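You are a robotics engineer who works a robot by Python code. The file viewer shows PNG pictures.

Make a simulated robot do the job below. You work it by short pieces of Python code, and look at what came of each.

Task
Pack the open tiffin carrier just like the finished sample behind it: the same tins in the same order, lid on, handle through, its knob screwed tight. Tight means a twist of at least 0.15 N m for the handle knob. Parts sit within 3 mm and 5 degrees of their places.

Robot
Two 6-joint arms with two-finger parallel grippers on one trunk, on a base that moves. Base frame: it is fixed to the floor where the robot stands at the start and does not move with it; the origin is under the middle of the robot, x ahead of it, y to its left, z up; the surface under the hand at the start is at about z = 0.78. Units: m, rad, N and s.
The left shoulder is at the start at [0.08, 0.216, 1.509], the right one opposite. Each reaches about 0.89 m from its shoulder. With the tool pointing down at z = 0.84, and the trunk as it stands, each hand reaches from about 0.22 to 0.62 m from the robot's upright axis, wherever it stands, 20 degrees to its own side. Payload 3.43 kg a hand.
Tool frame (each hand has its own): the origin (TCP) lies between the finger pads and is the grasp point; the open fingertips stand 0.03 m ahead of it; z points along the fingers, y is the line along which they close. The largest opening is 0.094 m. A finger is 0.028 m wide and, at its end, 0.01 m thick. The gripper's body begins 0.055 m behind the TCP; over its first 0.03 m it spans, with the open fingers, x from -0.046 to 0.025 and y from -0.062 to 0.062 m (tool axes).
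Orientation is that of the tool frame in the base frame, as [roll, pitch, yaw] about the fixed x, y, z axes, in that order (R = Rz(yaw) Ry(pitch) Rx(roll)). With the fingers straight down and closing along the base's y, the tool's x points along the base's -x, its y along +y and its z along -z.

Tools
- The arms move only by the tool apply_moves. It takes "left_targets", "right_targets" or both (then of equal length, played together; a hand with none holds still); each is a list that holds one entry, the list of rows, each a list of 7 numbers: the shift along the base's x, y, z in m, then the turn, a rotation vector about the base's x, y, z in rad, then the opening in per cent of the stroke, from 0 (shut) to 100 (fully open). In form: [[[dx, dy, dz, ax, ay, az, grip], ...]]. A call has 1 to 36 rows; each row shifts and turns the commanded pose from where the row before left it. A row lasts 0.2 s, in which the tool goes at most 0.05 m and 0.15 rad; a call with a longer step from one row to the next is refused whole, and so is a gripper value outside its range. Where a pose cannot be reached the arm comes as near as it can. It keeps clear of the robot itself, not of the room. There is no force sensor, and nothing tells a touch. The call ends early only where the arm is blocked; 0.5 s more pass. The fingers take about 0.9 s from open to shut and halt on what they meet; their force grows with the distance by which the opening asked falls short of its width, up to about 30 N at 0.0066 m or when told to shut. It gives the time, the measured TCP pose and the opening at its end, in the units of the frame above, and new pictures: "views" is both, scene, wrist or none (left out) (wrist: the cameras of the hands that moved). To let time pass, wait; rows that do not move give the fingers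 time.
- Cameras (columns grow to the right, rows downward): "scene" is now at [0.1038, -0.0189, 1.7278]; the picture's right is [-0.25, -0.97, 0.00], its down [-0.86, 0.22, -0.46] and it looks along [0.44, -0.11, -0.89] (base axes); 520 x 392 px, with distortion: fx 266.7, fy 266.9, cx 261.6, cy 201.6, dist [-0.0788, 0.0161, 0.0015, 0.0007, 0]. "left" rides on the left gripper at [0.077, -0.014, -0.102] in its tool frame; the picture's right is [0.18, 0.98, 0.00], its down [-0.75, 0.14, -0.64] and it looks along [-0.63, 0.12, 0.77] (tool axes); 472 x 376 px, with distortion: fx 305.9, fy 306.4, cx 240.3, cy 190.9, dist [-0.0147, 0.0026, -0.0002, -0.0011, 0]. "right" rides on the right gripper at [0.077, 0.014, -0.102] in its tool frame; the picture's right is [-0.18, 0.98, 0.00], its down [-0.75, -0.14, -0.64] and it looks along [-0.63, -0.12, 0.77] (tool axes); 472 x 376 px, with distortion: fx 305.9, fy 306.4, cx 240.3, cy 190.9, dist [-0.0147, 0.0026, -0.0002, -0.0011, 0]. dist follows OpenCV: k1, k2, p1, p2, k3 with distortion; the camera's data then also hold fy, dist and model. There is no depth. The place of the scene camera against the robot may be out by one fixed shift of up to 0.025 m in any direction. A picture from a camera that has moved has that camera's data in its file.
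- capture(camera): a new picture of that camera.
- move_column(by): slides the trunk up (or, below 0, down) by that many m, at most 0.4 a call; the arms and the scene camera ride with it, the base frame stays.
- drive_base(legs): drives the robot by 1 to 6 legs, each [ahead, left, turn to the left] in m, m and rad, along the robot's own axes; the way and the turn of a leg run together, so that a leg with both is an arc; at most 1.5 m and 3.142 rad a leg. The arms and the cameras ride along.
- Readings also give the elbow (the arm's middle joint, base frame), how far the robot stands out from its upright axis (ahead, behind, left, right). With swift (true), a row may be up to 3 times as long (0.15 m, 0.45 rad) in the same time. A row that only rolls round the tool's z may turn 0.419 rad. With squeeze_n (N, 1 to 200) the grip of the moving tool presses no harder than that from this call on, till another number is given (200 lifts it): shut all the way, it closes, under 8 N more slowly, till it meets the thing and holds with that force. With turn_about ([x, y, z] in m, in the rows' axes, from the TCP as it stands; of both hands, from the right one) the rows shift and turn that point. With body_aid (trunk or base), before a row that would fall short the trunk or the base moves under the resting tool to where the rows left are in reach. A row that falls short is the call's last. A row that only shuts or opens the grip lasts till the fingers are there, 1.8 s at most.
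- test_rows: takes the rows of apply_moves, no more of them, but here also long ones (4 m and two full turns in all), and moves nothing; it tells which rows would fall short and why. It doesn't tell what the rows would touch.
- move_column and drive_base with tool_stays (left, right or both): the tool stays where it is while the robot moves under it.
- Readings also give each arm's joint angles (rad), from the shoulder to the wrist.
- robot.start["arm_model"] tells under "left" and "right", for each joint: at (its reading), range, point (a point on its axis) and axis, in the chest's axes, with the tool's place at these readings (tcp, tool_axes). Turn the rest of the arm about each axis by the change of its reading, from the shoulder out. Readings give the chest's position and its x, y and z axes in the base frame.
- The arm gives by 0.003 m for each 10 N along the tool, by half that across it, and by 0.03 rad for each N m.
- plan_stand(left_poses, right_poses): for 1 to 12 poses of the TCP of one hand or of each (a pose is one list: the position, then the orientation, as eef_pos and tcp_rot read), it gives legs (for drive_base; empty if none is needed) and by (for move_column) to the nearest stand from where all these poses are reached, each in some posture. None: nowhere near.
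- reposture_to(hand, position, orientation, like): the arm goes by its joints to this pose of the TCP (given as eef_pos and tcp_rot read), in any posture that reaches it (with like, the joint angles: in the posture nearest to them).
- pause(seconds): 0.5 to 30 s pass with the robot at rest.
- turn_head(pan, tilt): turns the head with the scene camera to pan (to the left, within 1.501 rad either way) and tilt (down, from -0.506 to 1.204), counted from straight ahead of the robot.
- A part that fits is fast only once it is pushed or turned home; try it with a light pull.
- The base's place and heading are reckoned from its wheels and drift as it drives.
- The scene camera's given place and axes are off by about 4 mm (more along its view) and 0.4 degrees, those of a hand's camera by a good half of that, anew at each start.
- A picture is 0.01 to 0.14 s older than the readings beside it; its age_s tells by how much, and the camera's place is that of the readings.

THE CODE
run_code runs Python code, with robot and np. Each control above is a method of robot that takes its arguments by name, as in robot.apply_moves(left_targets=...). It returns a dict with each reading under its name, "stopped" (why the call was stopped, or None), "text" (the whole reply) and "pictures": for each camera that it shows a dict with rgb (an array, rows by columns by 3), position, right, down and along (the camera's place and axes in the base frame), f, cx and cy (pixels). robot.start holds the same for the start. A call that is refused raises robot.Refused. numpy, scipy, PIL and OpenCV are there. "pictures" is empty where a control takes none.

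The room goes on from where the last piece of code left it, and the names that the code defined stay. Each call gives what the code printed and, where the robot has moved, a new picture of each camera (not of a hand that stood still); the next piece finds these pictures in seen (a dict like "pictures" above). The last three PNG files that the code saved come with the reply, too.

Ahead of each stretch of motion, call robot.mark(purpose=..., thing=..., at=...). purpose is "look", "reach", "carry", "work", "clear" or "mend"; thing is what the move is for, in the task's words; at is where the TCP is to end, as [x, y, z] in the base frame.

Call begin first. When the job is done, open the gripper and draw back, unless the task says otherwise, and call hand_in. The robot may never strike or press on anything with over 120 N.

Request:
begin()

```text
The code runs in /workdir/runs/start0.
time_s: 0.0
left_eef_pos: [0.6304, 0.0976, 1.1471]
left_tcp_rot: [-3.14, 0.0, 3.14]
left_gripper_width: 0.0937
left_joint angles: [-0.211, 0.689, 0.0, 1.312, 0.0, -2.002, 0.211]
left_elbow: [0.332, 0.1596, 1.2515]
right_eef_pos: [0.5384, -0.3437, 1.0663]
right_tcp_rot: [3.141, 0.0, -3.141]
right_gripper_width: 0.0938
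right_joint angles: [0.272, 0.375, 0.0, 1.588, 0.0, -1.963, -0.272]
right_elbow: [0.2426, -0.2626, 1.1838]
trunk travel left (down, up): [-0.84, 0.0]
robot x, y, heading: [0.0024, -0.0019, 0.001]
stands out: [0.678, 0.332, 0.307, 0.406]
chest position: [-0.0004, -0.0013, 1.5083]
chest axes: [[1.0, 0.0, -0.0003], [0.0, 1.0, 0.0001], [0.0003, -0.0001, 1.0]]
head pan, tilt: [-0.251, 1.093]
at 0 s; pictures: scene, right, left
```

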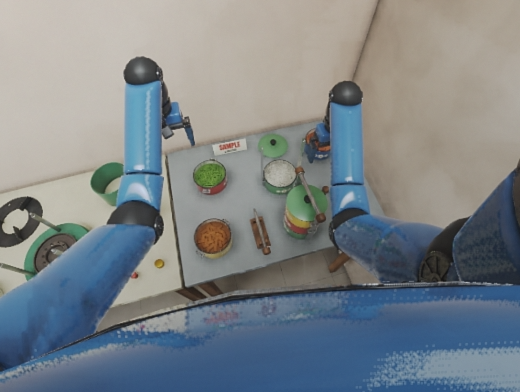

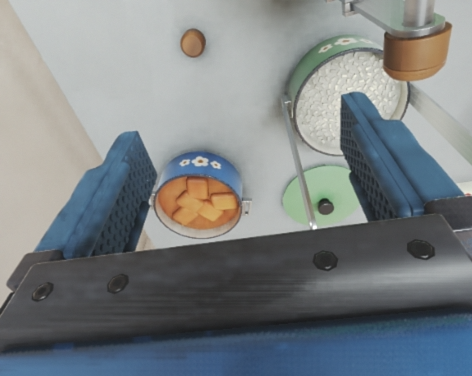

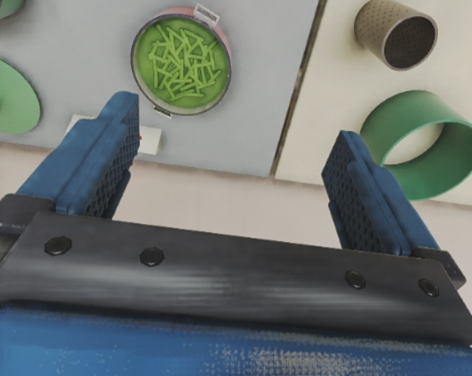

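```python
from PIL import Image
import cv2, json
print(robot.start.keys())
P=robot.start['pictures']
for k,v in P.items():
    print(k,{a:(b if a!='rgb' else b.shape) for a,b in v.items()})
def big(rgb,box,s,name):
    x0,y0,x1,y1=box
    im=cv2.resize(rgb[y0:y1,x0:x1],None,fx=s,fy=s,interpolation=cv2.INTER_CUBIC)
    Image.fromarray(im).save(name)
big(P['scene']['rgb'],(160,110,380,300),5,'a.png')
big(P['right']['rgb'],(120,0,472,260),3,'b.png')
big(P['left']['rgb'],(0,0,300,200),3,'c.png')
print(robot.start['text'])
print(robot.start['arm_model'])
```

```text
dict_keys(['stopped', 'text', 'time_s', 'left_eef_pos', 'left_tcp_rot', 'left_gripper_width', 'left_joint angles', 'left_elbow', 'right_eef_pos', 'right_tcp_rot', 'right_gripper_width', 'right_joint angles', 'right_elbow', 'trunk travel left (down, up)', 'robot x, y, heading', 'stands out', 'chest position', 'chest axes', 'head pan, tilt', 'pictures', 'arm_model'])
scene {'position': array([ 0.1038, -0.0189,  1.7278]), 'right': array([-0.2483, -0.9687,  0.    ]), 'down': array([-0.8605,  0.2206, -0.4592]), 'along': array([ 0.4449, -0.114 , -0.8883]), 'f': 266.7, 'cx': 261.6, 'cy': 201.6, 'fy': 266.9, 'dist': array([-0.0788,  0.0161,  0.0015,  0.0007,  0.    ]), 'model': 'radial', 'age_s': 0.026, 'rgb': (392, 520, 3)}
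right {'position': array([ 0.4621, -0.328 ,  1.1693]), 'right': array([0.1849, 0.9828, 0.0014]), 'down': array([ 0.7528, -0.1426,  0.6425]), 'along': array([ 0.6317, -0.1177, -0.7662]), 'f': 305.9, 'cx': 240.3, 'cy': 190.9, 'fy': 306.4, 'dist': array([-0.0147,  0.0026, -0.0002, -0.0011,  0.    ]), 'model': 'radial', 'age_s': 0.028, 'rgb': (376, 472, 3)}
left {'position': array([0.5535, 0.0839, 1.2476]), 'right': array([-1.834e-01,  9.830e-01, -5.000e-04]), 'down': array([0.7528, 0.1408, 0.6431]), 'along': array([ 0.6322,  0.1175, -0.7658]), 'f': 305.9, 'cx': 240.3, 'cy': 190.9, 'fy': 306.4, 'dist': array([-0.0147,  0.0026, -0.0002, -0.0011,  0.    ]), 'model': 'radial', 'age_s': 0.054, 'rgb': (376, 472, 3)}
time_s: 0.0
left_eef_pos: [0.6304, 0.0976, 1.1471]
left_tcp_rot: [-3.14, 0.0, 3.14]
left_gripper_width: 0.0937
left_joint angles: [-0.211, 0.689, 0.0, 1.312, 0.0, -2.002, 0.211]
left_elbow: [0.332, 0.1596, 1.2515]
right_eef_pos: [0.5384, -0.3437, 1.0663]
right_tcp_rot: [3.141, 0.0, -3.141]
right_gripper_width: 0.0938
right_joint angles: [0.272, 0.375, 0.0, 1.588, 0.0, -1.963, -0.272]
right_elbow: [0.2426, -0.2626, 1.1838]
trunk travel left (down, up): [-0.84, 0.0]
robot x, y, heading: [0.0024, -0.0019, 0.001]
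stands out: [0.678, 0.332, 0.307, 0.406]
chest position: [-0.0004, -0.0013, 1.5083]
chest axes: [[1.0, 0.0, -0.0003], [0.0, 1.0, 0.0001], [0.0003, -0.0001, 1.0]]
head pan, tilt: [-0.251, 1.093]
{'left': {'at': [-0.21153, 0.68923, 0.0, 1.31301, 0.0, -2.00207, 0.21153], 'range': [[-1.8675, 1.8675], [-1.15192, 2.16421], [0.0, 0.0], [0.03491, 2.56563], [-2.86234, 2.86234], [-2.00713, 2.00713], [-3.00197, 3.00197]], 'point': [[0.0795, 0.2157, 0.1021], [0.0796, 0.2157, 0.0002], [0.1472, 0.2012, -0.0837], [0.3329, 0.1613, -0.2559], [0.4383, 0.1387, -0.247], [0.6301, 0.0975, -0.1566], [0.6301, 0.0975, -0.2266]], 'axis': [[-0.0003, 0.0001, 1.0], [-0.21, -0.9777, 0.0], [0.0, 0.0, 0.0], [-0.21, -0.9777, 0.0], [-0.888, 0.1907, -0.4184], [-0.21, -0.9777, 0.0], [-0.0004, 0.0, 1.0]], 'slides': [False, False, False, False, False, False, False], 'tcp': [0.6301, 0.0975, -0.3616], 'tool_axes': [[-1.0, 0.0, -0.0004], [0.0, 1.0, 0.0], [0.0004, 0.0, -1.0]]}, 'right': {'at': [0.27279, 0.37594, 0.0, 1.58773, 0.0, -1.9635, -0.27279], 'range': [[-1.8675, 1.8675], [-1.15192, 2.16421], [0.0, 0.0], [0.03491, 2.56563], [-2.86234, 2.86234], [-2.00713, 2.00713], [-3.00197, 3.00197]], 'point': [[0.0795, -0.2155, 0.1021], [0.0796, -0.2155, 0.0002], [0.118, -0.2263, -0.1009], [0.2409, -0.2607, -0.3233], [0.345, -0.2898, -0.3185], [0.5371, -0.3436, -0.2358], [0.5371, -0.3436, -0.3058]], 'axis': [[0.0003, -0.0001, -1.0], [-0.2695, -0.963, 0.0], [0.0, 0.0, 0.0], [-0.2695, -0.963, 0.0], [0.8896, -0.249, 0.383], [-0.2695, -0.963, 0.0], [0.0004, -0.0001, -1.0]], 'slides': [False, False, False, False, False, False, False], 'tcp': [0.5371, -0.3436, -0.4408], 'tool_axes': [[-1.0, 0.0, -0.0004], [0.0, 1.0, -0.0001], [0.0004, -0.0001, -1.0]]}}
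at 0 s; pictures: a.png, b.png, c.png
```

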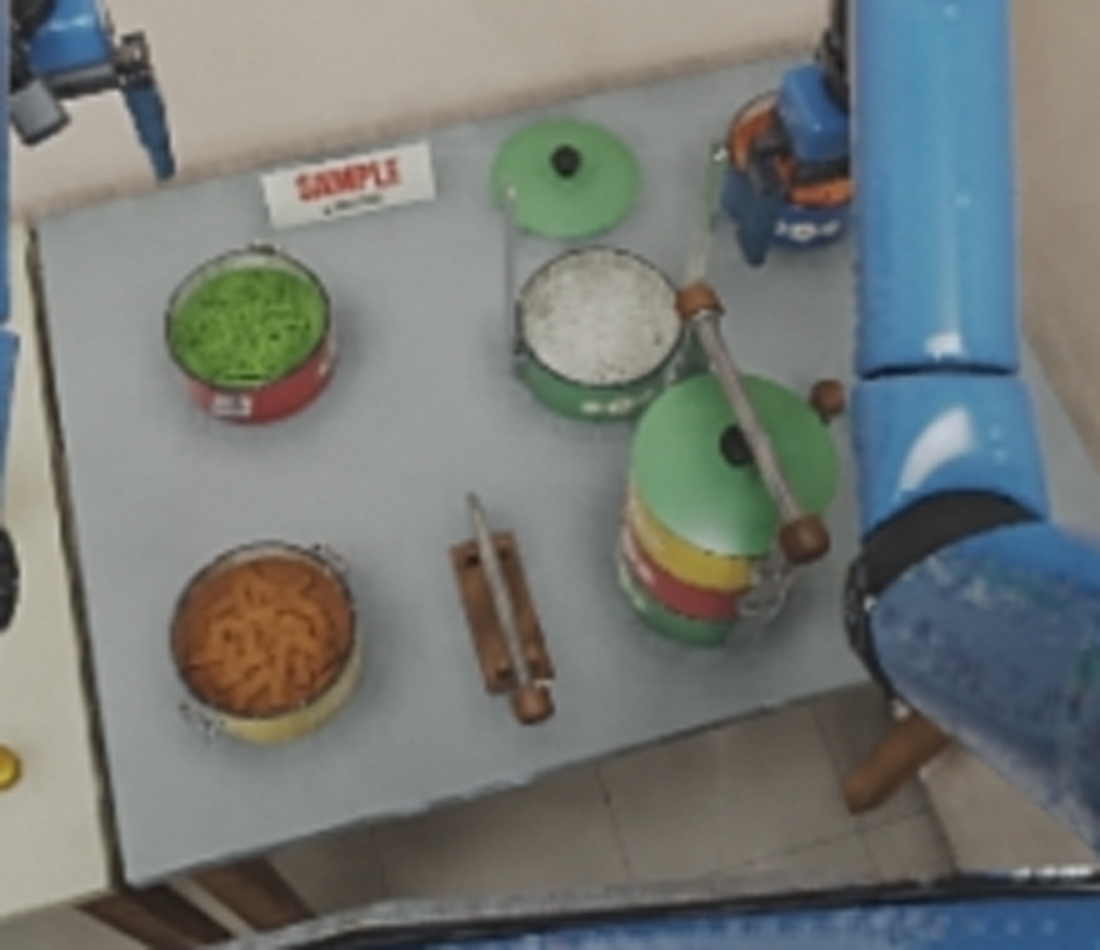

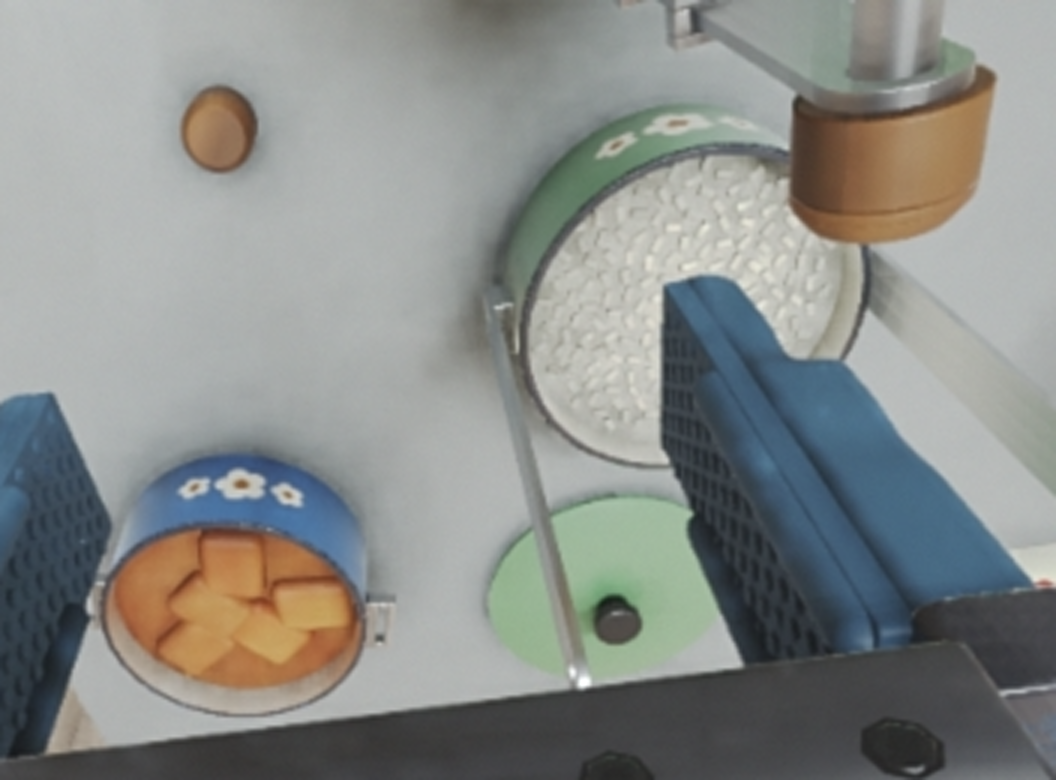

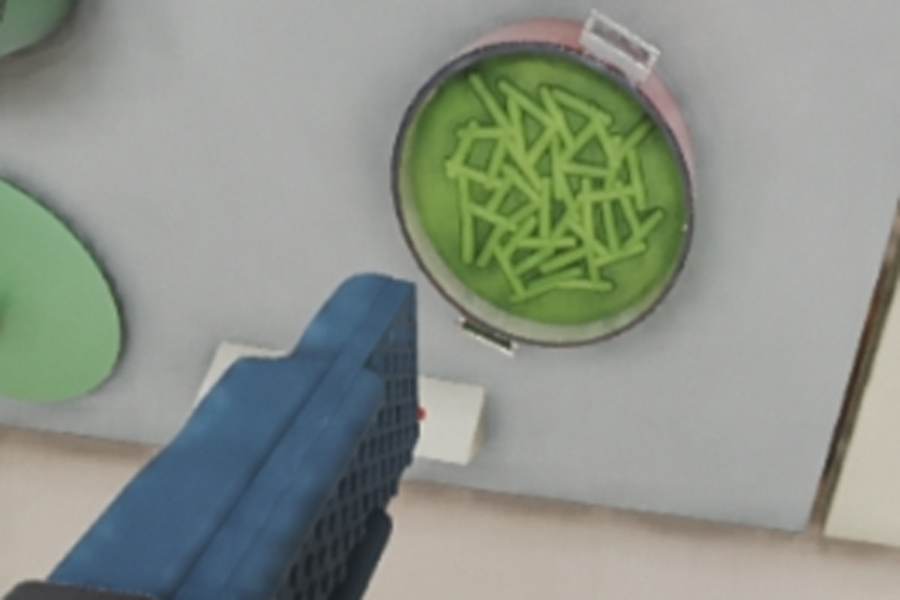

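```python
from scipy.spatial.transform import Rotation as Rot
from scipy.optimize import least_squares
def K(c): return np.array([[c['f'],0,c['cx']],[0,c['fy'],c['cy']],[0,0,1]])
def Rc(c): return np.array([c['right'],c['down'],c['along']]).T
def ray(c,u,v):
    p=cv2.undistortPoints(np.array([[[u,v]]],float),K(c),np.array(c['dist']))[0,0]
    d=Rc(c)@np.array([p[0],p[1],1]); return d/np.linalg.norm(d)
def onz(c,u,v,z):
    d=ray(c,u,v); o=np.array(c['position']); return o+d*(z-o[2])/d[2]
def proj(c,X):
    X=np.atleast_2d(np.array(X,float)); q=(X-c['position'])@Rc(c)
    return cv2.projectPoints(q.reshape(-1,1,3),np.zeros(3),np.zeros(3),K(c),np.array(c['dist']))[0][:,0]
def tri(obs):
    A=np.zeros((3,3));b=np.zeros(3)
    for c,u,v in obs:
        d=ray(c,u,v);M=np.eye(3)-np.outer(d,d);A+=M;b+=M@c['position']
    X=np.linalg.solve(A,b)
    return X,[np.round(proj(c,X)[0]-[u,v],1) for c,u,v in obs]
def avg(cam,n=6):
    cs=[robot.capture(camera=cam)['pictures'][cam] for i in range(n)]
    c=dict(cs[-1]); c['rgb']=np.mean([x['rgb'].astype(float) for x in cs],0).round().astype(np.uint8); return c
def view(c,box=None,s=3,name='a.png',pts=None,lines=None,grid=True):
    rgb=c['rgb']
    if box is None: box=(0,0,rgb.shape[1],rgb.shape[0])
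    x0,y0,x1,y1=box
    im=cv2.resize(rgb[y0:y1,x0:x1],None,fx=s,fy=s,interpolation=cv2.INTER_CUBIC).copy()
    T=lambda p:(int(round(((p[0]-x0+.5)*s-.5)*16)),int(round(((p[1]-y0+.5)*s-.5)*16)))
    if grid:
        st=10 if s>=5 else 20
        for x in range((x0//st+1)*st,x1,st):
            X=T((x,0))[0]//16; cv2.line(im,(X,0),(X,8),(255,255,0),1); cv2.putText(im,str(x),(X-12,20),0,.38,(255,0,0),1)
        for y in range((y0//st+1)*st,y1,st):
            Y=T((0,y))[1]//16; cv2.line(im,(0,Y),(8,Y),(255,255,0),1); cv2.putText(im,str(y),(10,Y+4),0,.38,(255,0,0),1)
    if pts is not None:
        for p in proj(c,pts): cv2.circle(im,T(p),40,(255,0,255),1,cv2.LINE_AA,4)
    if lines is not None:
        for L in lines:
            pp=np.array([T(p) for p in proj(c,L)],np.int32)
            cv2.polylines(im,[pp],False,(255,0,255),1,cv2.LINE_AA,4)
    Image.fromarray(im).save(name)
S0=avg('scene');R0=avg('right');L0=avg('left')
view(S0,(240,120,350,260),9,'a.png')
view(R0,(260,0,472,240),5,'b.png')
view(S0,(180,150,290,270),9,'c.png')
np.set_printoptions(precision=4,suppress=True)
print(tri([(S0,272.7,141.6),(R0,325.5,205.7)]))
print(tri([(S0,325.2,189.5),(R0,192.7,43)]))
print(tri([(S0,261.8,148),(L0,0,0)]))
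```

```text
(array([ 0.8321, -0.2551,  0.8047]), [array([-0.2,  2.2]), array([-0.7,  5.7])])
(array([ 0.5381, -0.3876,  0.8363]), [array([0.9, 0.3]), array([3.2, 1.8])])
(array([ 0.6563, -0.1401,  0.9638]), [array([-5.8, 10.7]), array([-42.3,  29.1])])
at 0 s; pictures: a.png, b.png, c.png
```

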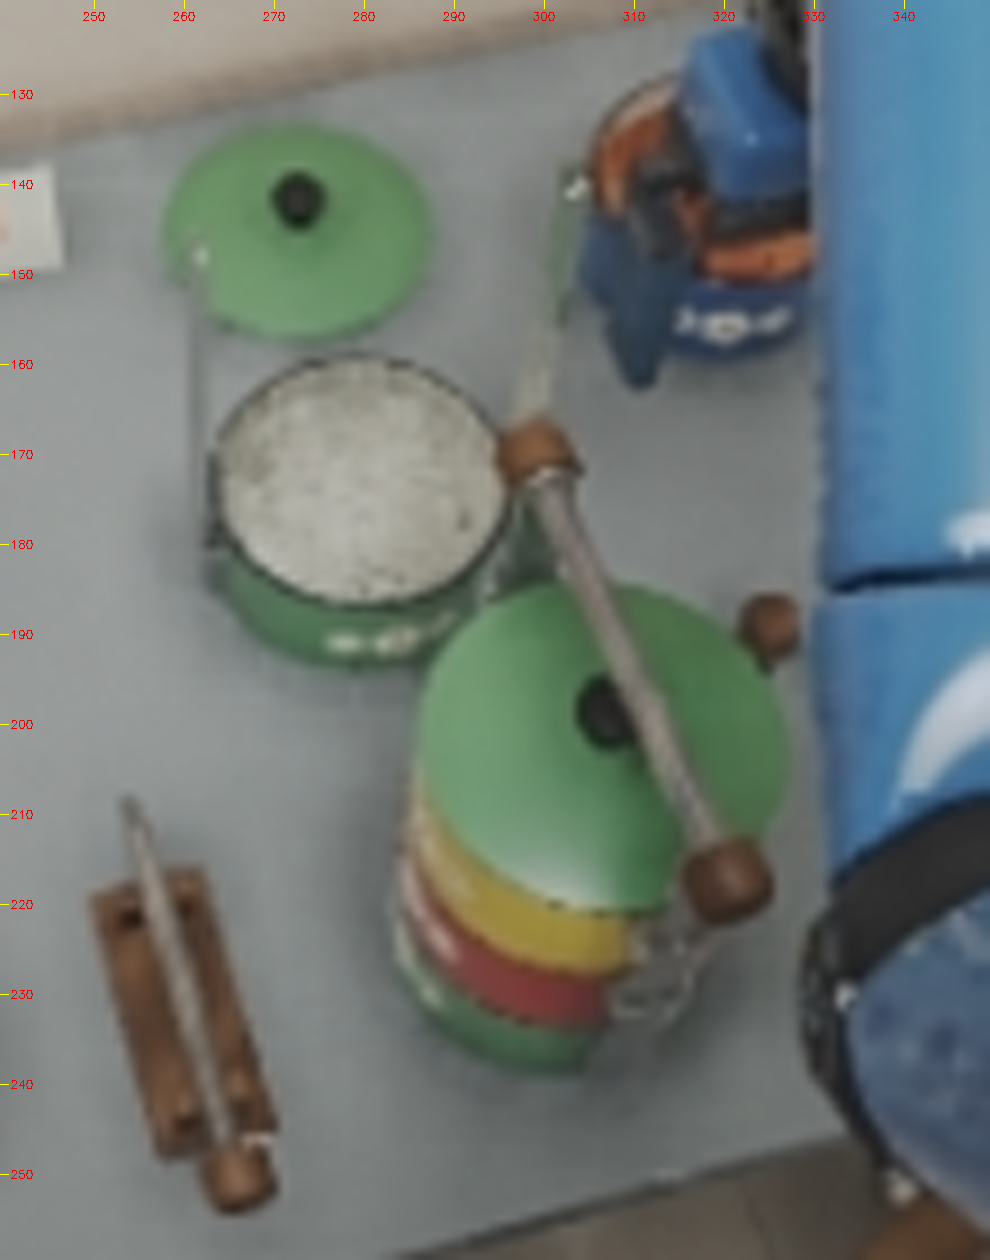

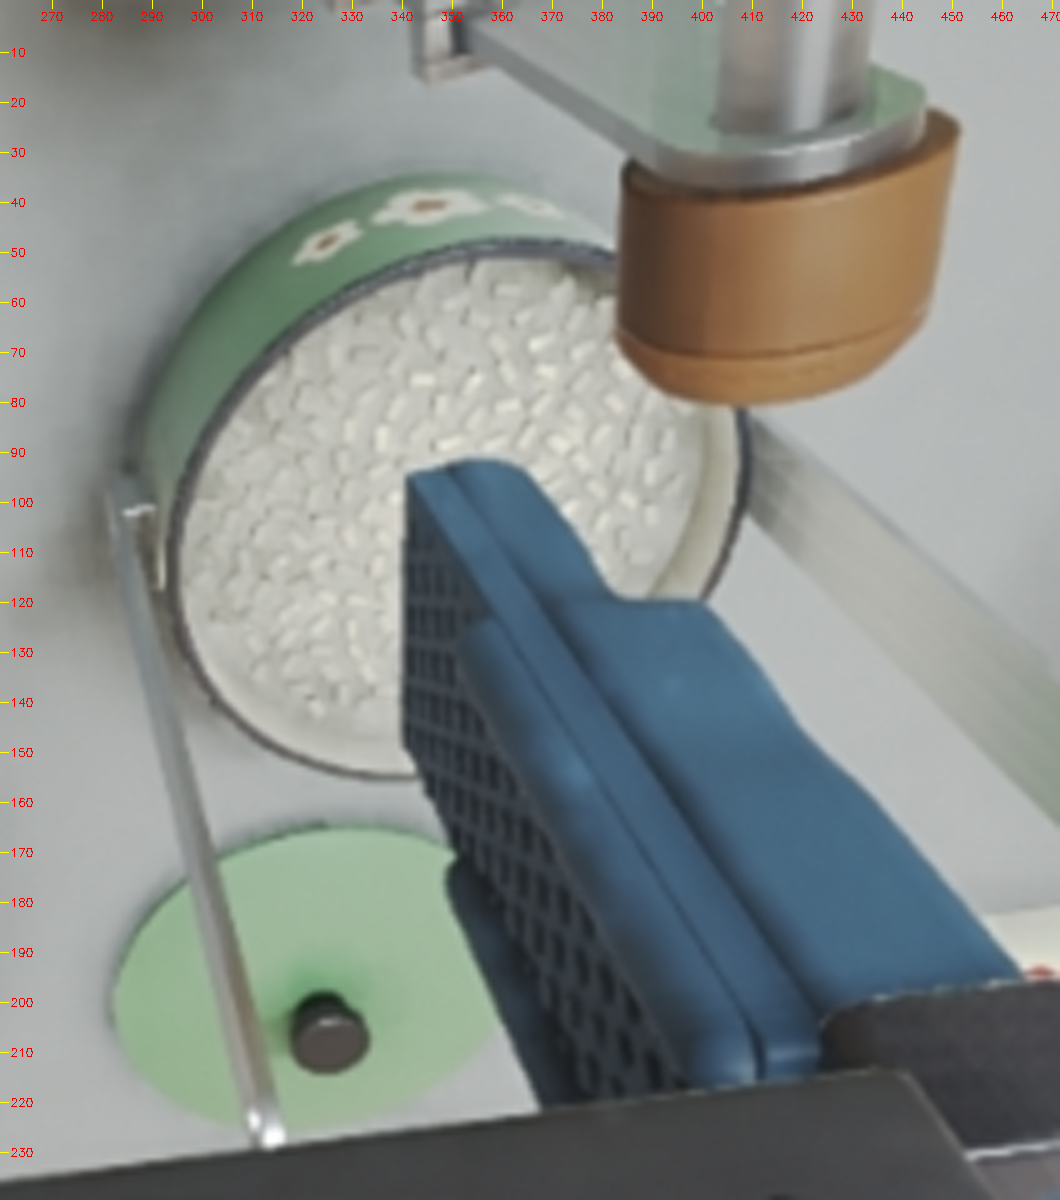

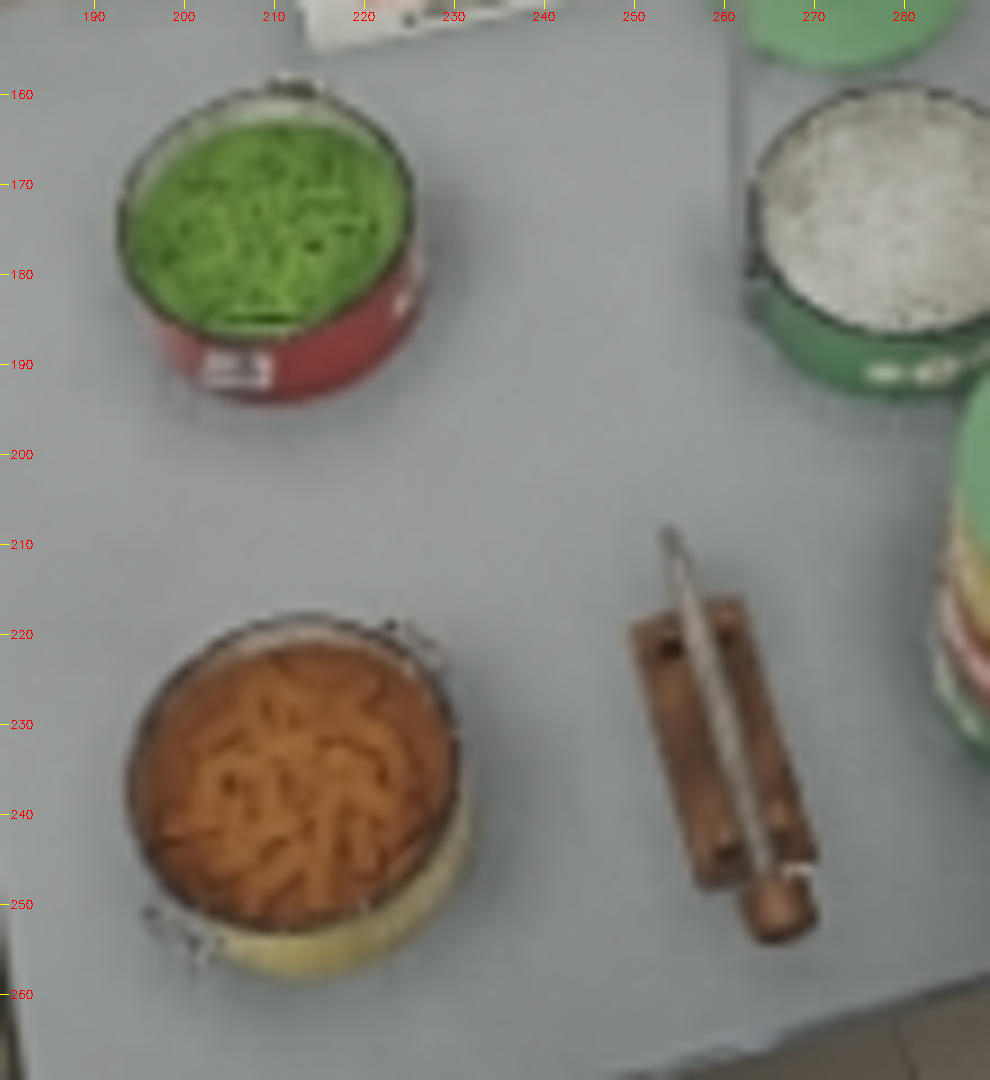

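```python
from scipy.ndimage import map_coordinates, gaussian_filter
def circ(cx,cy,z,r,n=90,a0=0,a1=2*np.pi):
    t=np.linspace(a0,a1,n); return np.c_[cx+r*np.cos(t),cy+r*np.sin(t),np.full(n,z)]
def fitc(c,px,z):
    X=np.array([onz(c,u,v,z) for u,v in px])[:,:2]
    A=np.c_[2*X,np.ones(len(X))]; s=np.linalg.lstsq(A,(X**2).sum(1),rcond=None)[0]
    return s[0],s[1],z,np.sqrt(s[2]+s[0]**2+s[1]**2)
def ridge(c,cir,w=3,n=72,mask=None,mind=8):
    g=gaussian_filter(c['rgb'].astype(float).max(2),0.5)
    pp=proj(c,circ(*cir,n=n+1))[:-1]; out=[]
    for i,p in enumerate(pp):
        if mask is not None and not mask(*p): continue
        t=pp[(i+1)%n]-pp[i-1]; nr=np.array([t[1],-t[0]]); nr/=np.linalg.norm(nr)
        s=np.arange(-w,w+.01,.1); q=p+s[:,None]*nr
        v=map_coordinates(g,[q[:,1],q[:,0]],order=3,mode='nearest'); k=v.argmin()
        if 0<k<len(s)-1 and min(v[:k].max(),v[k:].max())-v[k]>mind: out.append(q[k])
    return np.array(out)
rims={}
rims['gS']=(S0,[(263.3,174),(279,159),(296,172),(280,186.7),(268,183)],None)
rims['rS']=(S0,[(193,175),(210,159.7),(225.5,172),(208,187.5)],None)
rims['yS']=(S0,[(194,237),(213,218.2),(230.5,233),(211,253)],None)
rims['gR']=(R0,[(294.5,112),(362,48),(409,90),(338,155),(310,73)],lambda u,v: not(u>380 and v<84) and not (u>338 and v>118))
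rims['rL']=(L0,[(131.5,60),(175,15.5),(230,72),(185,115)],None)
rims['bR']=(R0,[(154,200),(196,175.5),(241,207),(203,238)],lambda u,v:u>160)
E={}
for k,(c,px,m) in rims.items():
    cir=fitc(c,px,0.84)
    for it in range(2):
        e=ridge(c,cir,w=2 if k[1]=='S' else 3,mask=m,mind=4); cir=fitc(c,e,0.84)
    E[k]=e; print(k,len(e),np.array(cir))
    for z in (0.82,0.86): print('   ',np.array(fitc(c,e,z)))
```

```text
gS 70 [ 0.6548 -0.2343  0.84    0.0663]
    [ 0.6673 -0.2392  0.82    0.0678]
    [ 0.6424 -0.2295  0.86    0.0648]
rS 70 [0.7245 0.0387 0.84   0.0641]
    [0.7385 0.04   0.82   0.0655]
    [0.7105 0.0374 0.86   0.0626]
yS 71 [0.4631 0.0687 0.84   0.0632]
    [0.4712 0.0707 0.82   0.0646]
    [0.455  0.0667 0.86   0.0618]
gR 46 [ 0.6349 -0.2319  0.84    0.0644]
    [ 0.6454 -0.2261  0.82    0.0683]
    [ 0.6244 -0.2378  0.86    0.0605]
rL 57 [0.7018 0.032  0.84   0.0634]
    [0.7091 0.0295 0.82   0.0665]
    [0.6945 0.0346 0.86   0.0603]
bR 58 [ 0.7565 -0.4473  0.84    0.0636]
    [ 0.7744 -0.4545  0.82    0.0675]
    [ 0.7386 -0.44    0.86    0.0597]
at 0 s; pictures: none, as the robot has not moved
```

```python
def adj(c,dp,dr):
    c2=dict(c); M=Rot.from_rotvec(dr).as_matrix()
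    c2['position']=np.array(c['position'])+dp
    for a in('right','down','along'): c2[a]=M@c[a]
    return c2
def rays(c,px):
    p=cv2.undistortPoints(np.array(px,float).reshape(-1,1,2),K(c),np.array(c['dist']))[:,0]
    return np.c_[p,np.ones(len(p))]@Rc(c).T
def onzs(c,px,z):
    d=rays(c,px);o=np.array(c['position']);return o+d*((z-o[2])/d[:,2])[:,None]
def cres(c,e,cx,cy,z,r):
    X=onzs(c,e,z); D=np.linalg.norm(X-c['position'],axis=1)
    return (np.hypot(X[:,0]-cx,X[:,1]-cy)-r)/D*c['f']
def f(x):
    r,z=x[:2]; cS=adj(S0,x[2:5],x[5:8]); cR=adj(R0,x[8:11],x[11:14]); cL=adj(L0,x[14:17],x[17:20])
    C=dict(S=cS,R=cR,L=cL); cen=dict(g=x[20:22],r=x[22:24],y=x[24:26],b=x[26:28])
    res=[cres(C[k[1]],E[k],*cen[k[0]],z,r)/0.5 for k in E]
    res+=[x[2:5]/0.015,x[5:8]/0.005,x[8:11]/0.002,x[11:14]/0.003,x[14:17]/0.002,x[17:20]/0.003]
    res+=[(proj(cS,x[28:31])[0]-[272.7,141.3])/.5,(proj(cR,x[28:31])[0]-[325.5,207.5])/.7]
    return np.concatenate(res)
x0=np.r_[.064,.84,np.zeros(18),.635,-.23,.70,.03,.44,.06,.75,-.45,.82,-.25,.81]
s=least_squares(f,x0);x=s.x;print(x,s.cost)
print(np.sqrt(np.diag(np.linalg.inv(s.jac.T@s.jac))))
SD=(x[2:5].copy(),x[5:8].copy())
S0c=adj(S0,*SD)
for nm,(u,v),z in [('knobloose',(325.2,189.5),.79),('handle tip',(253.7,208),.82),('handle head',(266,251),.82),('tableFL',(185,286.5),.78),('tableBL',(166.5,153),.78),('samplelidknob',(307,198.7),.98)]:
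    print(nm,onz(S0c,u,v,z))
print(tri([(S0c,325.2,189.5),(R0,192.7,43)]))
print('sample knob',tri([(S0c,299.5,169.5),(R0,416,52)]))
print('strapR top',tri([(S0c,303.5,139),(R0,313,227)]))
```

```text
[ 0.0631  0.8442 -0.001  -0.0224 -0.0054  0.0192  0.0112  0.0003 -0.001
  0.0006 -0.0016 -0.0054 -0.0036  0.0005  0.001  -0.0002  0.0017  0.0005
 -0.0025  0.0001  0.632  -0.2349  0.7031  0.0324  0.4475  0.0622  0.7531
 -0.447   0.8118 -0.2573  0.8157] 178.64925888943313
[0.0005 0.0032 0.0046 0.0047 0.0048 0.0038 0.0039 0.0045 0.0017 0.0019
 0.0015 0.0019 0.0021 0.003  0.0017 0.0019 0.0015 0.0029 0.0027 0.003
 0.0019 0.0017 0.0023 0.002  0.0019 0.0024 0.0025 0.0028 0.0062 0.0022
 0.0065]
knobloose [ 0.5432 -0.4012  0.79  ]
handle tip [ 0.523  -0.1036  0.82  ]
handle head [ 0.3523 -0.1061  0.82  ]
tableFL [0.3109 0.195  0.78  ]
tableBL [0.9022 0.2053 0.78  ]
samplelidknob [ 0.4371 -0.2611  0.98  ]
(array([ 0.5456, -0.4009,  0.7873]), [array([-0.4, -0.2]), array([-1.4, -0.7])])
sample knob (array([ 0.5167, -0.2578,  1.0268]), [array([0.2, 0.4]), array([1. , 3.2])])
strapR top (array([ 0.6297, -0.3078,  1.022 ]), [array([-0.3,  0.9]), array([-1.3,  4.4])])
at 0 s; pictures: none, as the robot has not moved
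```

```python
im=S0['rgb'].astype(float); 
c=dict(S0); c['rgb']=(255*(im/255)**0.6).astype(np.uint8)
view(c,(150,220,400,320),5,'a.png')
view(S0,None,2,'b.png')
for uv in [(330,270),(345,255),(195,298),(215,293),(280,284),(240,288),(320,284)]:
    print(uv,onz(S0c,*uv,0),onz(S0c,*uv,.74))
for uv in [(185,286.5),(330,246),(166.5,153),(320,120),(365,178),(378,200)]:
    print('top',uv,onz(S0c,*uv,.78))
D=[np.pi,0,np.pi]
print(robot.plan_stand(right_poses=[[0.812,-0.257,0.83]+D]))
print(robot.plan_stand(left_poses=[[0.696,-0.234,0.92]+D,[0.696,-0.234,1.1]+D]))
```

```text
(330, 270) [ 0.3525 -0.5306  0.    ] [ 0.2452 -0.3204  0.74  ]
(345, 255) [ 0.4193 -0.6611  0.    ] [ 0.2833 -0.3948  0.74  ]
(195, 298) [0.3985 0.3387 0.    ] [0.2714 0.1755 0.74  ]
(215, 293) [0.398  0.2116 0.    ] [0.2712 0.103  0.74  ]
(280, 284) [ 0.3506 -0.1958  0.    ] [ 0.2441 -0.1294  0.74  ]
(240, 288) [0.3895 0.0533 0.    ] [0.2663 0.0127 0.74  ]
(320, 284) [ 0.2861 -0.4389  0.    ] [ 0.2073 -0.2681  0.74  ]
top (185, 286.5) [0.3109 0.195  0.78  ]
top (330, 246) [ 0.3217 -0.3397  0.78  ]
top (166.5, 153) [0.9022 0.2053 0.78  ]
top (320, 120) [ 0.9054 -0.5146  0.78  ]
top (365, 178) [ 0.5571 -0.5853  0.78  ]
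top (378, 200) [ 0.4493 -0.5934  0.78  ]
{'stopped': None, 'text': 'legs: [[0.15, -0.15, 0.0], [0.0, 0.0, 0.524]]\nby: -0.2', 'legs': [[0.15, -0.15, 0.0], [0.0, 0.0, 0.524]], 'by': -0.2, 'pictures': {}}
{'stopped': None, 'text': 'legs: [[0.075, -0.15, 0.0], [0.0, 0.0, -0.524]]\nby: 0.0', 'legs': [[0.075, -0.15, 0.0], [0.0, 0.0, -0.524]], 'by': 0.0, 'pictures': {}}
at 0 s; pictures: scene, a.png, b.png
```

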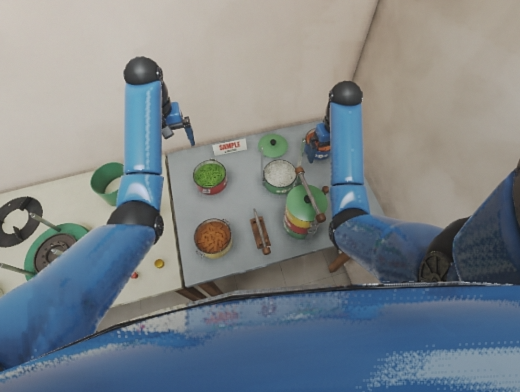

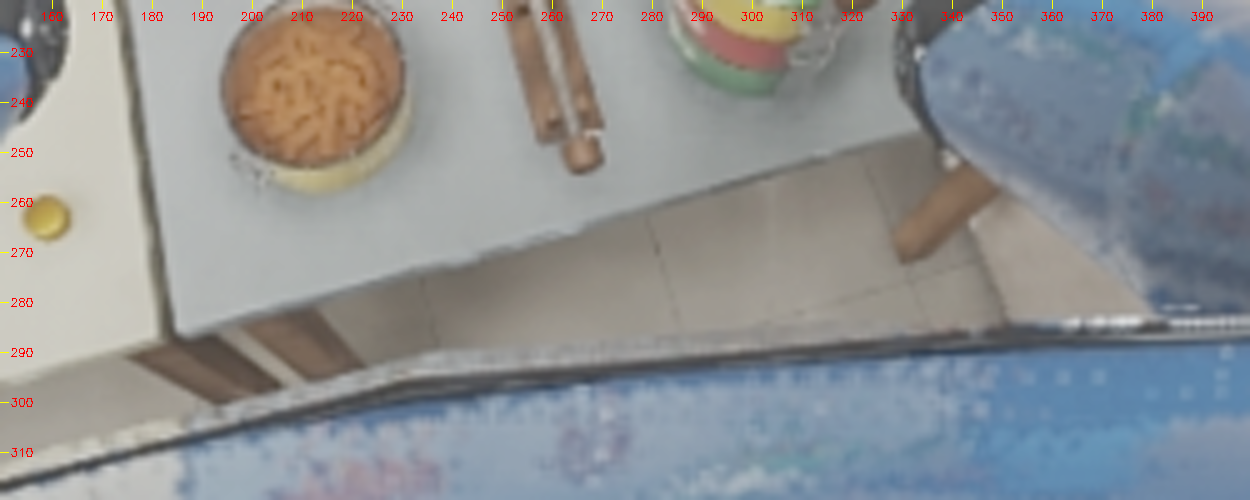

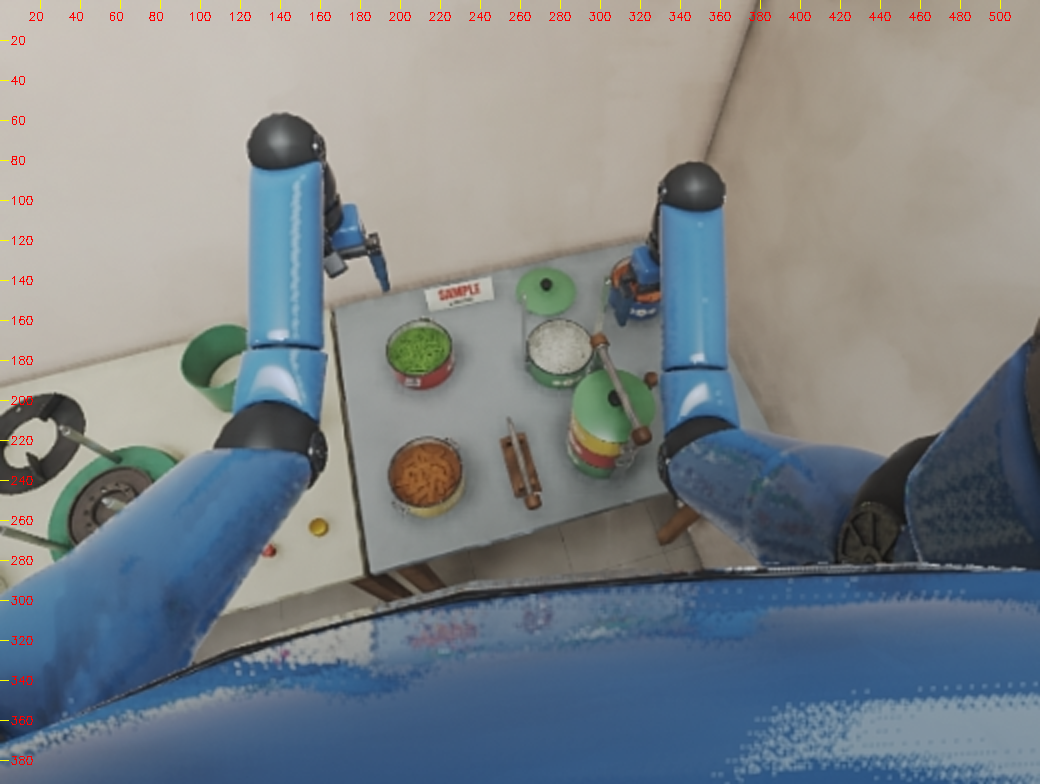

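```python
for p in ([1.2,-0.2,0.9],[1.0,-0.2,0.9],[0.9,-0.2,0.9],[0.75,-0.2,0.9],[0.5,-0.9,0.9]):
    print(p,robot.plan_stand(right_poses=[p+D])['text'].replace('\n',' '))
for uv in [(341,258),(345,270),(351,284)]: print('wallfloor',onz(S0c,*uv,0))
for uv in [(353.5,80),(378,2)]:
    d=ray(S0c,*uv); print('corner',S0c['position']+d*(0.92-S0c['position'][0])/d[0])
AM=robot.start['arm_model']
def fk(h,q,full=False):
    m=AM[h]; R=np.eye(3); t=np.zeros(3); pts=[]
    for i in range(7):
        p=np.array(m['point'][i]); pts.append(R@p+t); a=np.array(m['axis'][i])
        if not a.any(): continue
        Ri=Rot.from_rotvec(a/np.linalg.norm(a)*(q[i]-m['at'][i])).as_matrix()
        t=t+R@(p-Ri@p); R=R@Ri
    T=R@np.array(m['tcp'])+t; A=R@np.array(m['tool_axes']).T
    return (T,A,np.array(pts)) if full else (T,A)
def ik(h,p,R,chest,q0=None,yaw=0):
    m=AM[h]; idx=[0,1,3,4,5,6]; rg=np.array(m['range'])[idx]
    Y=Rot.from_euler('z',yaw).as_matrix(); pl=Y.T@(np.array(p)-chest); Rl=Y.T@R
    q=np.array(m['at'] if q0 is None else q0,float)
    def f(x):
        q[idx]=x; T,A=fk(h,q); return np.r_[T-pl,0.2*Rot.from_matrix(A@Rl.T).as_rotvec()]
    s=least_squares(f,np.clip(q[idx],rg[:,0]+1e-3,rg[:,1]-1e-3),bounds=(rg[:,0],rg[:,1])); q[idx]=s.x
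    return q.copy(),np.linalg.norm(s.fun),fk(h,q,True)[2]@Y.T+chest
def Rz(a): return Rot.from_euler('z',a,degrees=True).as_matrix()
def Rx(a): return Rot.from_euler('x',a,degrees=True).as_matrix()
def Ry(a): return Rot.from_euler('y',a,degrees=True).as_matrix()
RD=np.diag([-1.,1,-1])
# ears
for nm,c,uvs in [('red L',L0,[(207,15),(163,111)]),('red S',S0c,[(206,190.7),(212,159)]),('yel S',S0c,[(225.5,221.5),(199.5,253)]),('blue R',R0,[(247,207),(152,199)])]:
    a,b=[onz(c,*uv,.832) for uv in uvs]; print(nm,a,b,np.linalg.norm(a-b),np.degrees(np.arctan2(*(a-b)[[1,0]])))
for uv in [(261.8,147),(303.5,139)]: print(onz(S0c,*uv,1.03))
view(L0,(115,0,250,130),8,'a.png'); view(R0,(140,140,270,245),8,'b.png'); view(R0,(165,15,225,75),12,'c.png')
```

```text
[1.2, -0.2, 0.9] legs: None by: None
[1.0, -0.2, 0.9] legs: None by: None
[0.9, -0.2, 0.9] legs: [[0.15, -0.15, 0.0], [0.0, 0.0, 1.047]] by: -0.2
[0.75, -0.2, 0.9] legs: [[0.075, -0.075, 0.0], [0.0, 0.0, 0.524]] by: -0.2
[0.5, -0.9, 0.9] legs: [[0.075, -0.3, 0.0]] by: -0.2
wallfloor [ 0.4075 -0.6281  0.    ]
wallfloor [ 0.3272 -0.6243  0.    ]
wallfloor [ 0.2347 -0.6283  0.    ]
corner [ 0.92   -0.6346  0.9708]
corner [ 0.92   -0.6302  1.2773]
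red L [0.6333 0.058  0.832 ] [0.7681 0.0092 0.832 ] 0.1433724776513834 160.08633105359797
red S [0.6353 0.0572 0.832 ] [0.7758 0.0104 0.832 ] 0.14809899038690577 161.5876079462151
yel S [0.4911 0.0084 0.832 ] [0.3991 0.1179 0.832 ] 0.14298400603487532 -49.956707915922166
blue R [ 0.7731 -0.3757  0.832 ] [ 0.7313 -0.5103  0.832 ] 0.14095395772792718 72.74305028349752
[ 0.6305 -0.1658  1.03  ]
[ 0.6272 -0.3069  1.03  ]
at 0 s; pictures: scene, a.png, b.png, c.png
```

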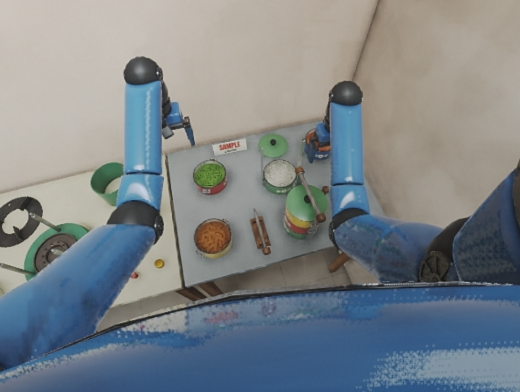

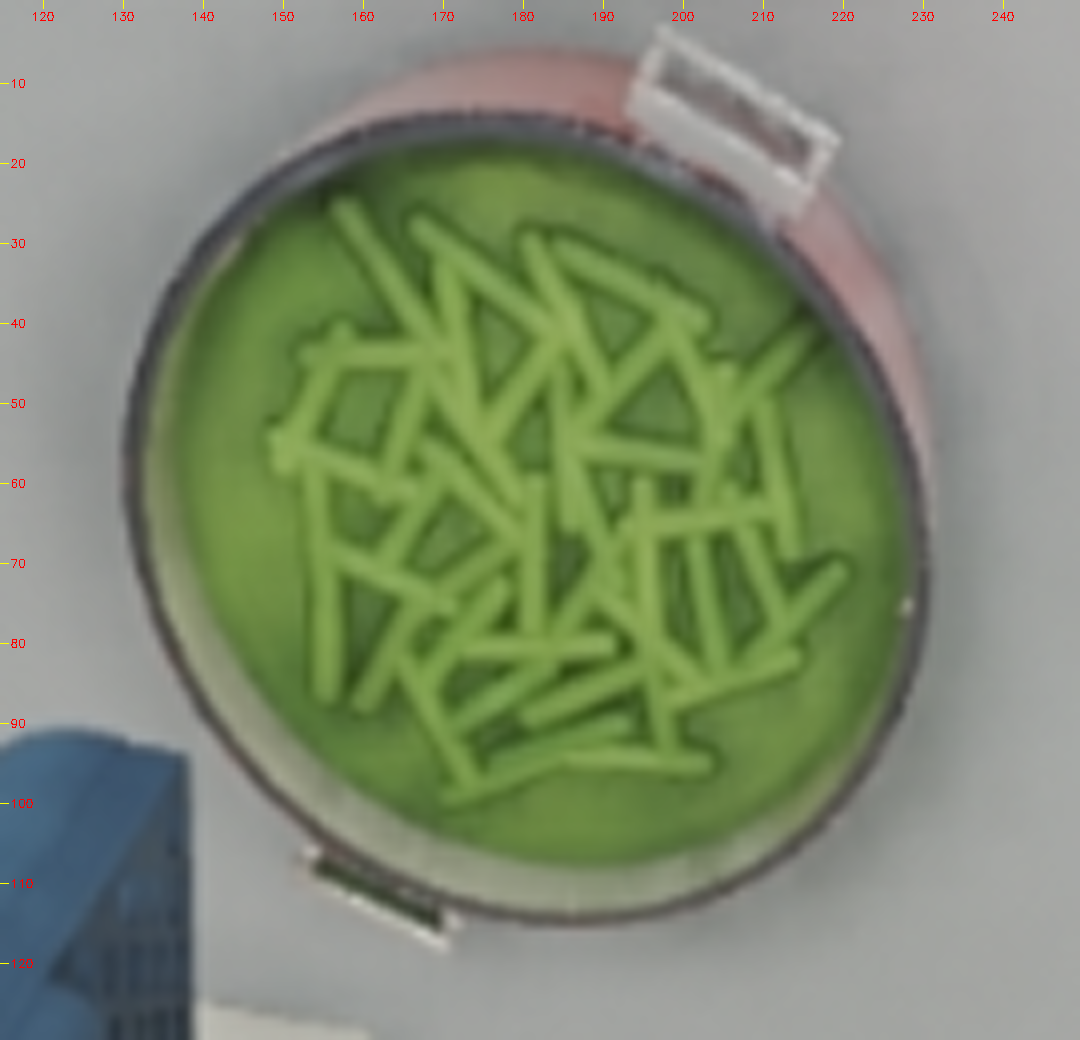

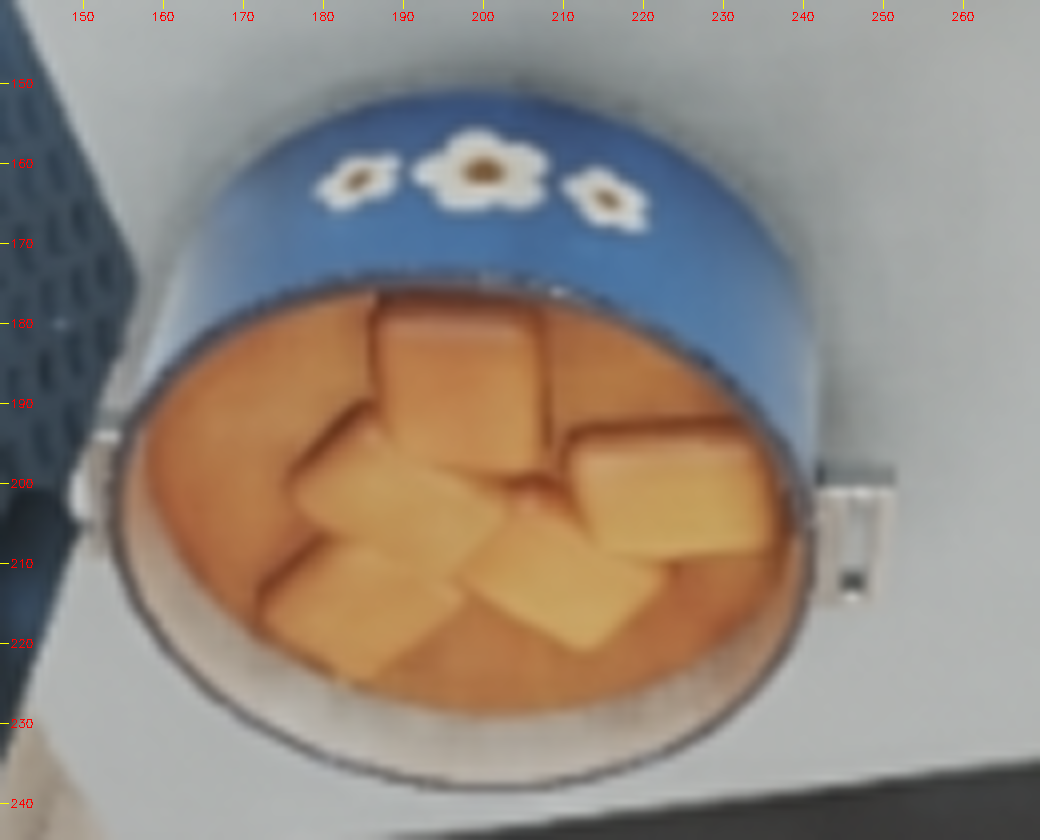

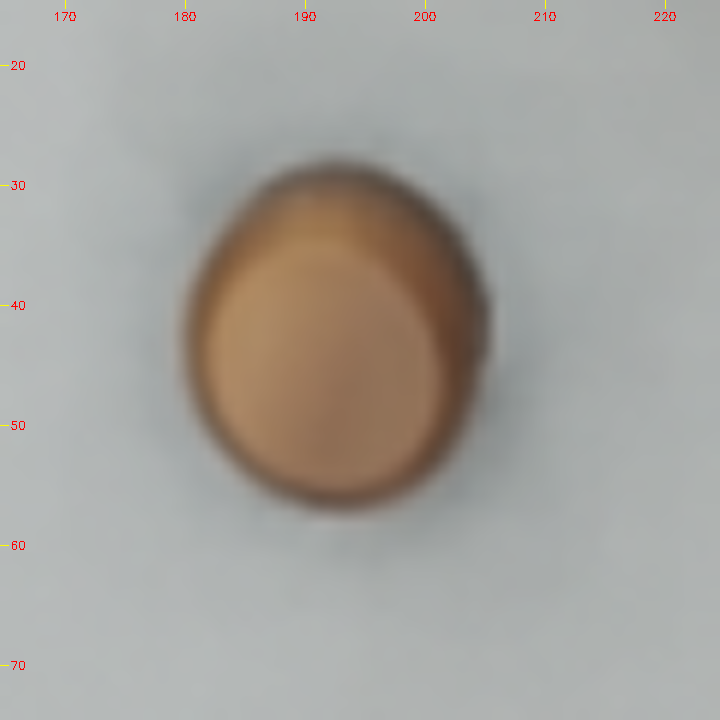

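```python
def eul(R): return list(Rot.from_matrix(R).as_euler('xyz'))
def pose(p,R): return [float(a) for a in list(p)+eul(R)]
RK=np.array([[0,0,1.],[1,0,0],[0,1,0]]).T  # x up, y +x, z +y
Lp={'red':([.7235,.092,.858],Rz(-30)@RD),'above':([.694,-.25,1.13],Rz(-102)@RD),'place':([.694,-.25,.915],Rz(-102)@RD),'yel':([.50,.09,.858],Rz(-62)@RD),
 'hand':([.352,-.106,.82],RD),'ins0':([.633,.02,1.035],Rz(-90)@RD),'ins1':([.633,-.15,1.035],Rz(-90)@RD)}
Rp={'lid':([.812,-.257,.825],RD),'lidup':([.633,-.234,1.1],RD),'lidpl':([.633,-.234,1.0],RD),'knob':([.545,-.401,.812],RD),'screw':([.633,-.335,1.025],RK)}
print(robot.plan_stand(left_poses=[pose(*v) for v in Lp.values()],right_poses=[pose(*v) for v in Rp.values()])['text'])
print(robot.plan_stand(left_poses=[pose([.8,0.05,.9],RD)],right_poses=[pose([.8,-.37,.9],RD)])['text'])
print(robot.plan_stand(left_poses=[pose([.85,0.0,.9],RD)],right_poses=[pose([.85,-.42,.9],RD)])['text'])
print(robot.plan_stand(left_poses=[pose([.9,0.0,.9],RD)],right_poses=[pose([.9,-.42,.9],RD)])['text'])
for ch in ([.15,-.15,1.508],[.13,-.17,1.508],[.13,-.17,1.46]):
    print(ch)
    for h,PP in(('left',Lp),('right',Rp)):
        for k,(p,R) in PP.items():
            q,e,pts=ik(h,p,R,np.array(ch)); print('  ',h,k,round(e,3),np.round(q,2),np.round(pts[3],2))
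```

```text
code7:8: UserWarning: Gimbal lock detected. Setting third angle to zero since it is not possible to uniquely determine all angles.
  print(robot.plan_stand(left_poses=[pose(*v) for v in Lp.values()],right_poses=[pose(*v) for v in Rp.values()])['text'])
legs: None
by: None
legs: [[0.15, -0.15, 0.0]]
by: -0.2
legs: None
by: None
legs: None
by: None
[0.15, -0.15, 1.508]
   left red 0.0 [ 0.05  0.52  0.    0.69  0.   -1.2  -0.58] [0.44 0.08 1.21]
   left above 0.0 [-0.6   0.67  0.    1.29  0.   -1.96 -1.18] [ 0.44 -0.08  1.25]
   left place 0.0 [-0.6   0.8   0.    0.34  0.   -1.15 -1.18] [ 0.47 -0.1   1.28]
   left yel 0.0 [ 0.09 -0.2   0.    1.63 -0.   -1.42 -1.17] [0.19 0.06 1.15]
   left hand 0.0 [-0.95 -0.33  0.    1.6   0.   -1.27  0.95] [0.18 0.13 1.15]
   left ins0 0.0 [-0.11  0.17  0.    1.78  0.   -1.95 -1.46] [0.33 0.05 1.16]
   left ins1 0.0 [-0.49  0.31  0.    1.59  0.   -1.9  -1.08] [ 0.36 -0.    1.17]
   right lid 0.063 [-0.18  0.76  0.    0.22  0.   -0.8   0.18] [ 0.5  -0.32  1.27]
   right lidup 0.023 [-0.32  0.22  0.    1.87  0.   -2.01  0.32] [ 0.34 -0.33  1.16]
   right lidpl 0.0 [-0.32  0.2   0.    1.63  0.   -1.83  0.32] [ 0.33 -0.33  1.16]
   right knob 0.0 [ 0.11 -0.04  0.    1.31  0.   -1.28 -0.11] [ 0.25 -0.37  1.14]
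   right screw 0.0 [ 0.41  0.35  0.    0.82  1.41 -1.95  1.15] [ 0.38 -0.43  1.18]
[0.13, -0.17, 1.508]
   left red 0.0 [ 0.09  0.68  0.    0.39 -0.   -1.07 -0.61] [0.46 0.07 1.25]
   left above 0.0 [-0.55  0.69  0.    1.26  0.   -1.95 -1.23] [ 0.43 -0.09  1.25]
   left place 0.003 [-0.55  0.87  0.    0.22  0.   -1.08 -1.23] [ 0.47 -0.11  1.3 ]
   left yel 0.0 [ 0.15 -0.14  0.    1.57 -0.   -1.43 -1.23] [0.19 0.04 1.14]
   left hand 0.0 [-0.82 -0.34  0.    1.61  0.   -1.27  0.82] [0.15 0.11 1.15]
   left ins0 0.0 [-0.06  0.22  0.    1.72  0.   -1.93 -1.51] [0.32 0.04 1.16]
   left ins1 0.0 [-0.43  0.33  0.    1.55  0.   -1.88 -1.14] [ 0.35 -0.02  1.18]
   right lid 0.078 [-0.21  0.77  0.    0.22  0.   -0.78  0.21] [ 0.48 -0.33  1.27]
   right lidup 0.017 [-0.34  0.31  0.    1.77  0.   -2.01  0.34] [ 0.35 -0.34  1.17]
   right lidpl 0.0 [-0.34  0.27  0.    1.53  0.   -1.8   0.34] [ 0.33 -0.34  1.17]
   right knob 0.0 [ 0.05  0.02  0.    1.25  0.   -1.27 -0.05] [ 0.25 -0.39  1.15]
   right screw 0.0 [ 0.35  0.4   0.    0.74  1.42 -1.89  1.12] [ 0.38 -0.45  1.19]
[0.13, -0.17, 1.46]
   left red 0.0 [ 0.09  0.52  0.    0.84 -0.   -1.36 -0.61] [0.42 0.06 1.16]
   left above 0.014 [-0.55  0.73  0.    1.32  0.   -2.01 -1.23] [ 0.44 -0.09  1.21]
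   left place 0.0 [-0.55  0.69  0.    0.73  0.   -1.42 -1.23] [ 0.43 -0.09  1.2 ]
   left yel 0.0 [ 0.15 -0.17  0.    1.75 -0.   -1.58 -1.23] [0.19 0.04 1.1 ]
   left hand 0.0 [-0.82 -0.38  0.    1.8   0.   -1.42  0.82] [0.14 0.12 1.11]
   left ins0 0.013 [-0.06  0.23  0.    1.83  0.   -2.01 -1.51] [0.33 0.04 1.12]
   left ins1 0.003 [-0.43  0.36  0.    1.66  0.   -2.01 -1.14] [ 0.36 -0.02  1.13]
   right lid 0.053 [-0.21  0.83  0.    0.22  0.   -0.89  0.21] [ 0.5  -0.32  1.24]
   right lidup 0.044 [-0.34  0.3   0.    1.88  0.   -2.01  0.34] [ 0.34 -0.34  1.13]
   right lidpl 0.0 [-0.34  0.29  0.    1.65  0.   -1.94  0.34] [ 0.34 -0.34  1.12]
   right knob 0.0 [ 0.05 -0.03  0.    1.46  0.   -1.43 -0.05] [ 0.24 -0.39  1.1 ]
   right screw 0.0 [ 0.35  0.32  0.    1.05  1.5  -1.91  1.35] [ 0.35 -0.44  1.13]
at 0 s; pictures: scene
```

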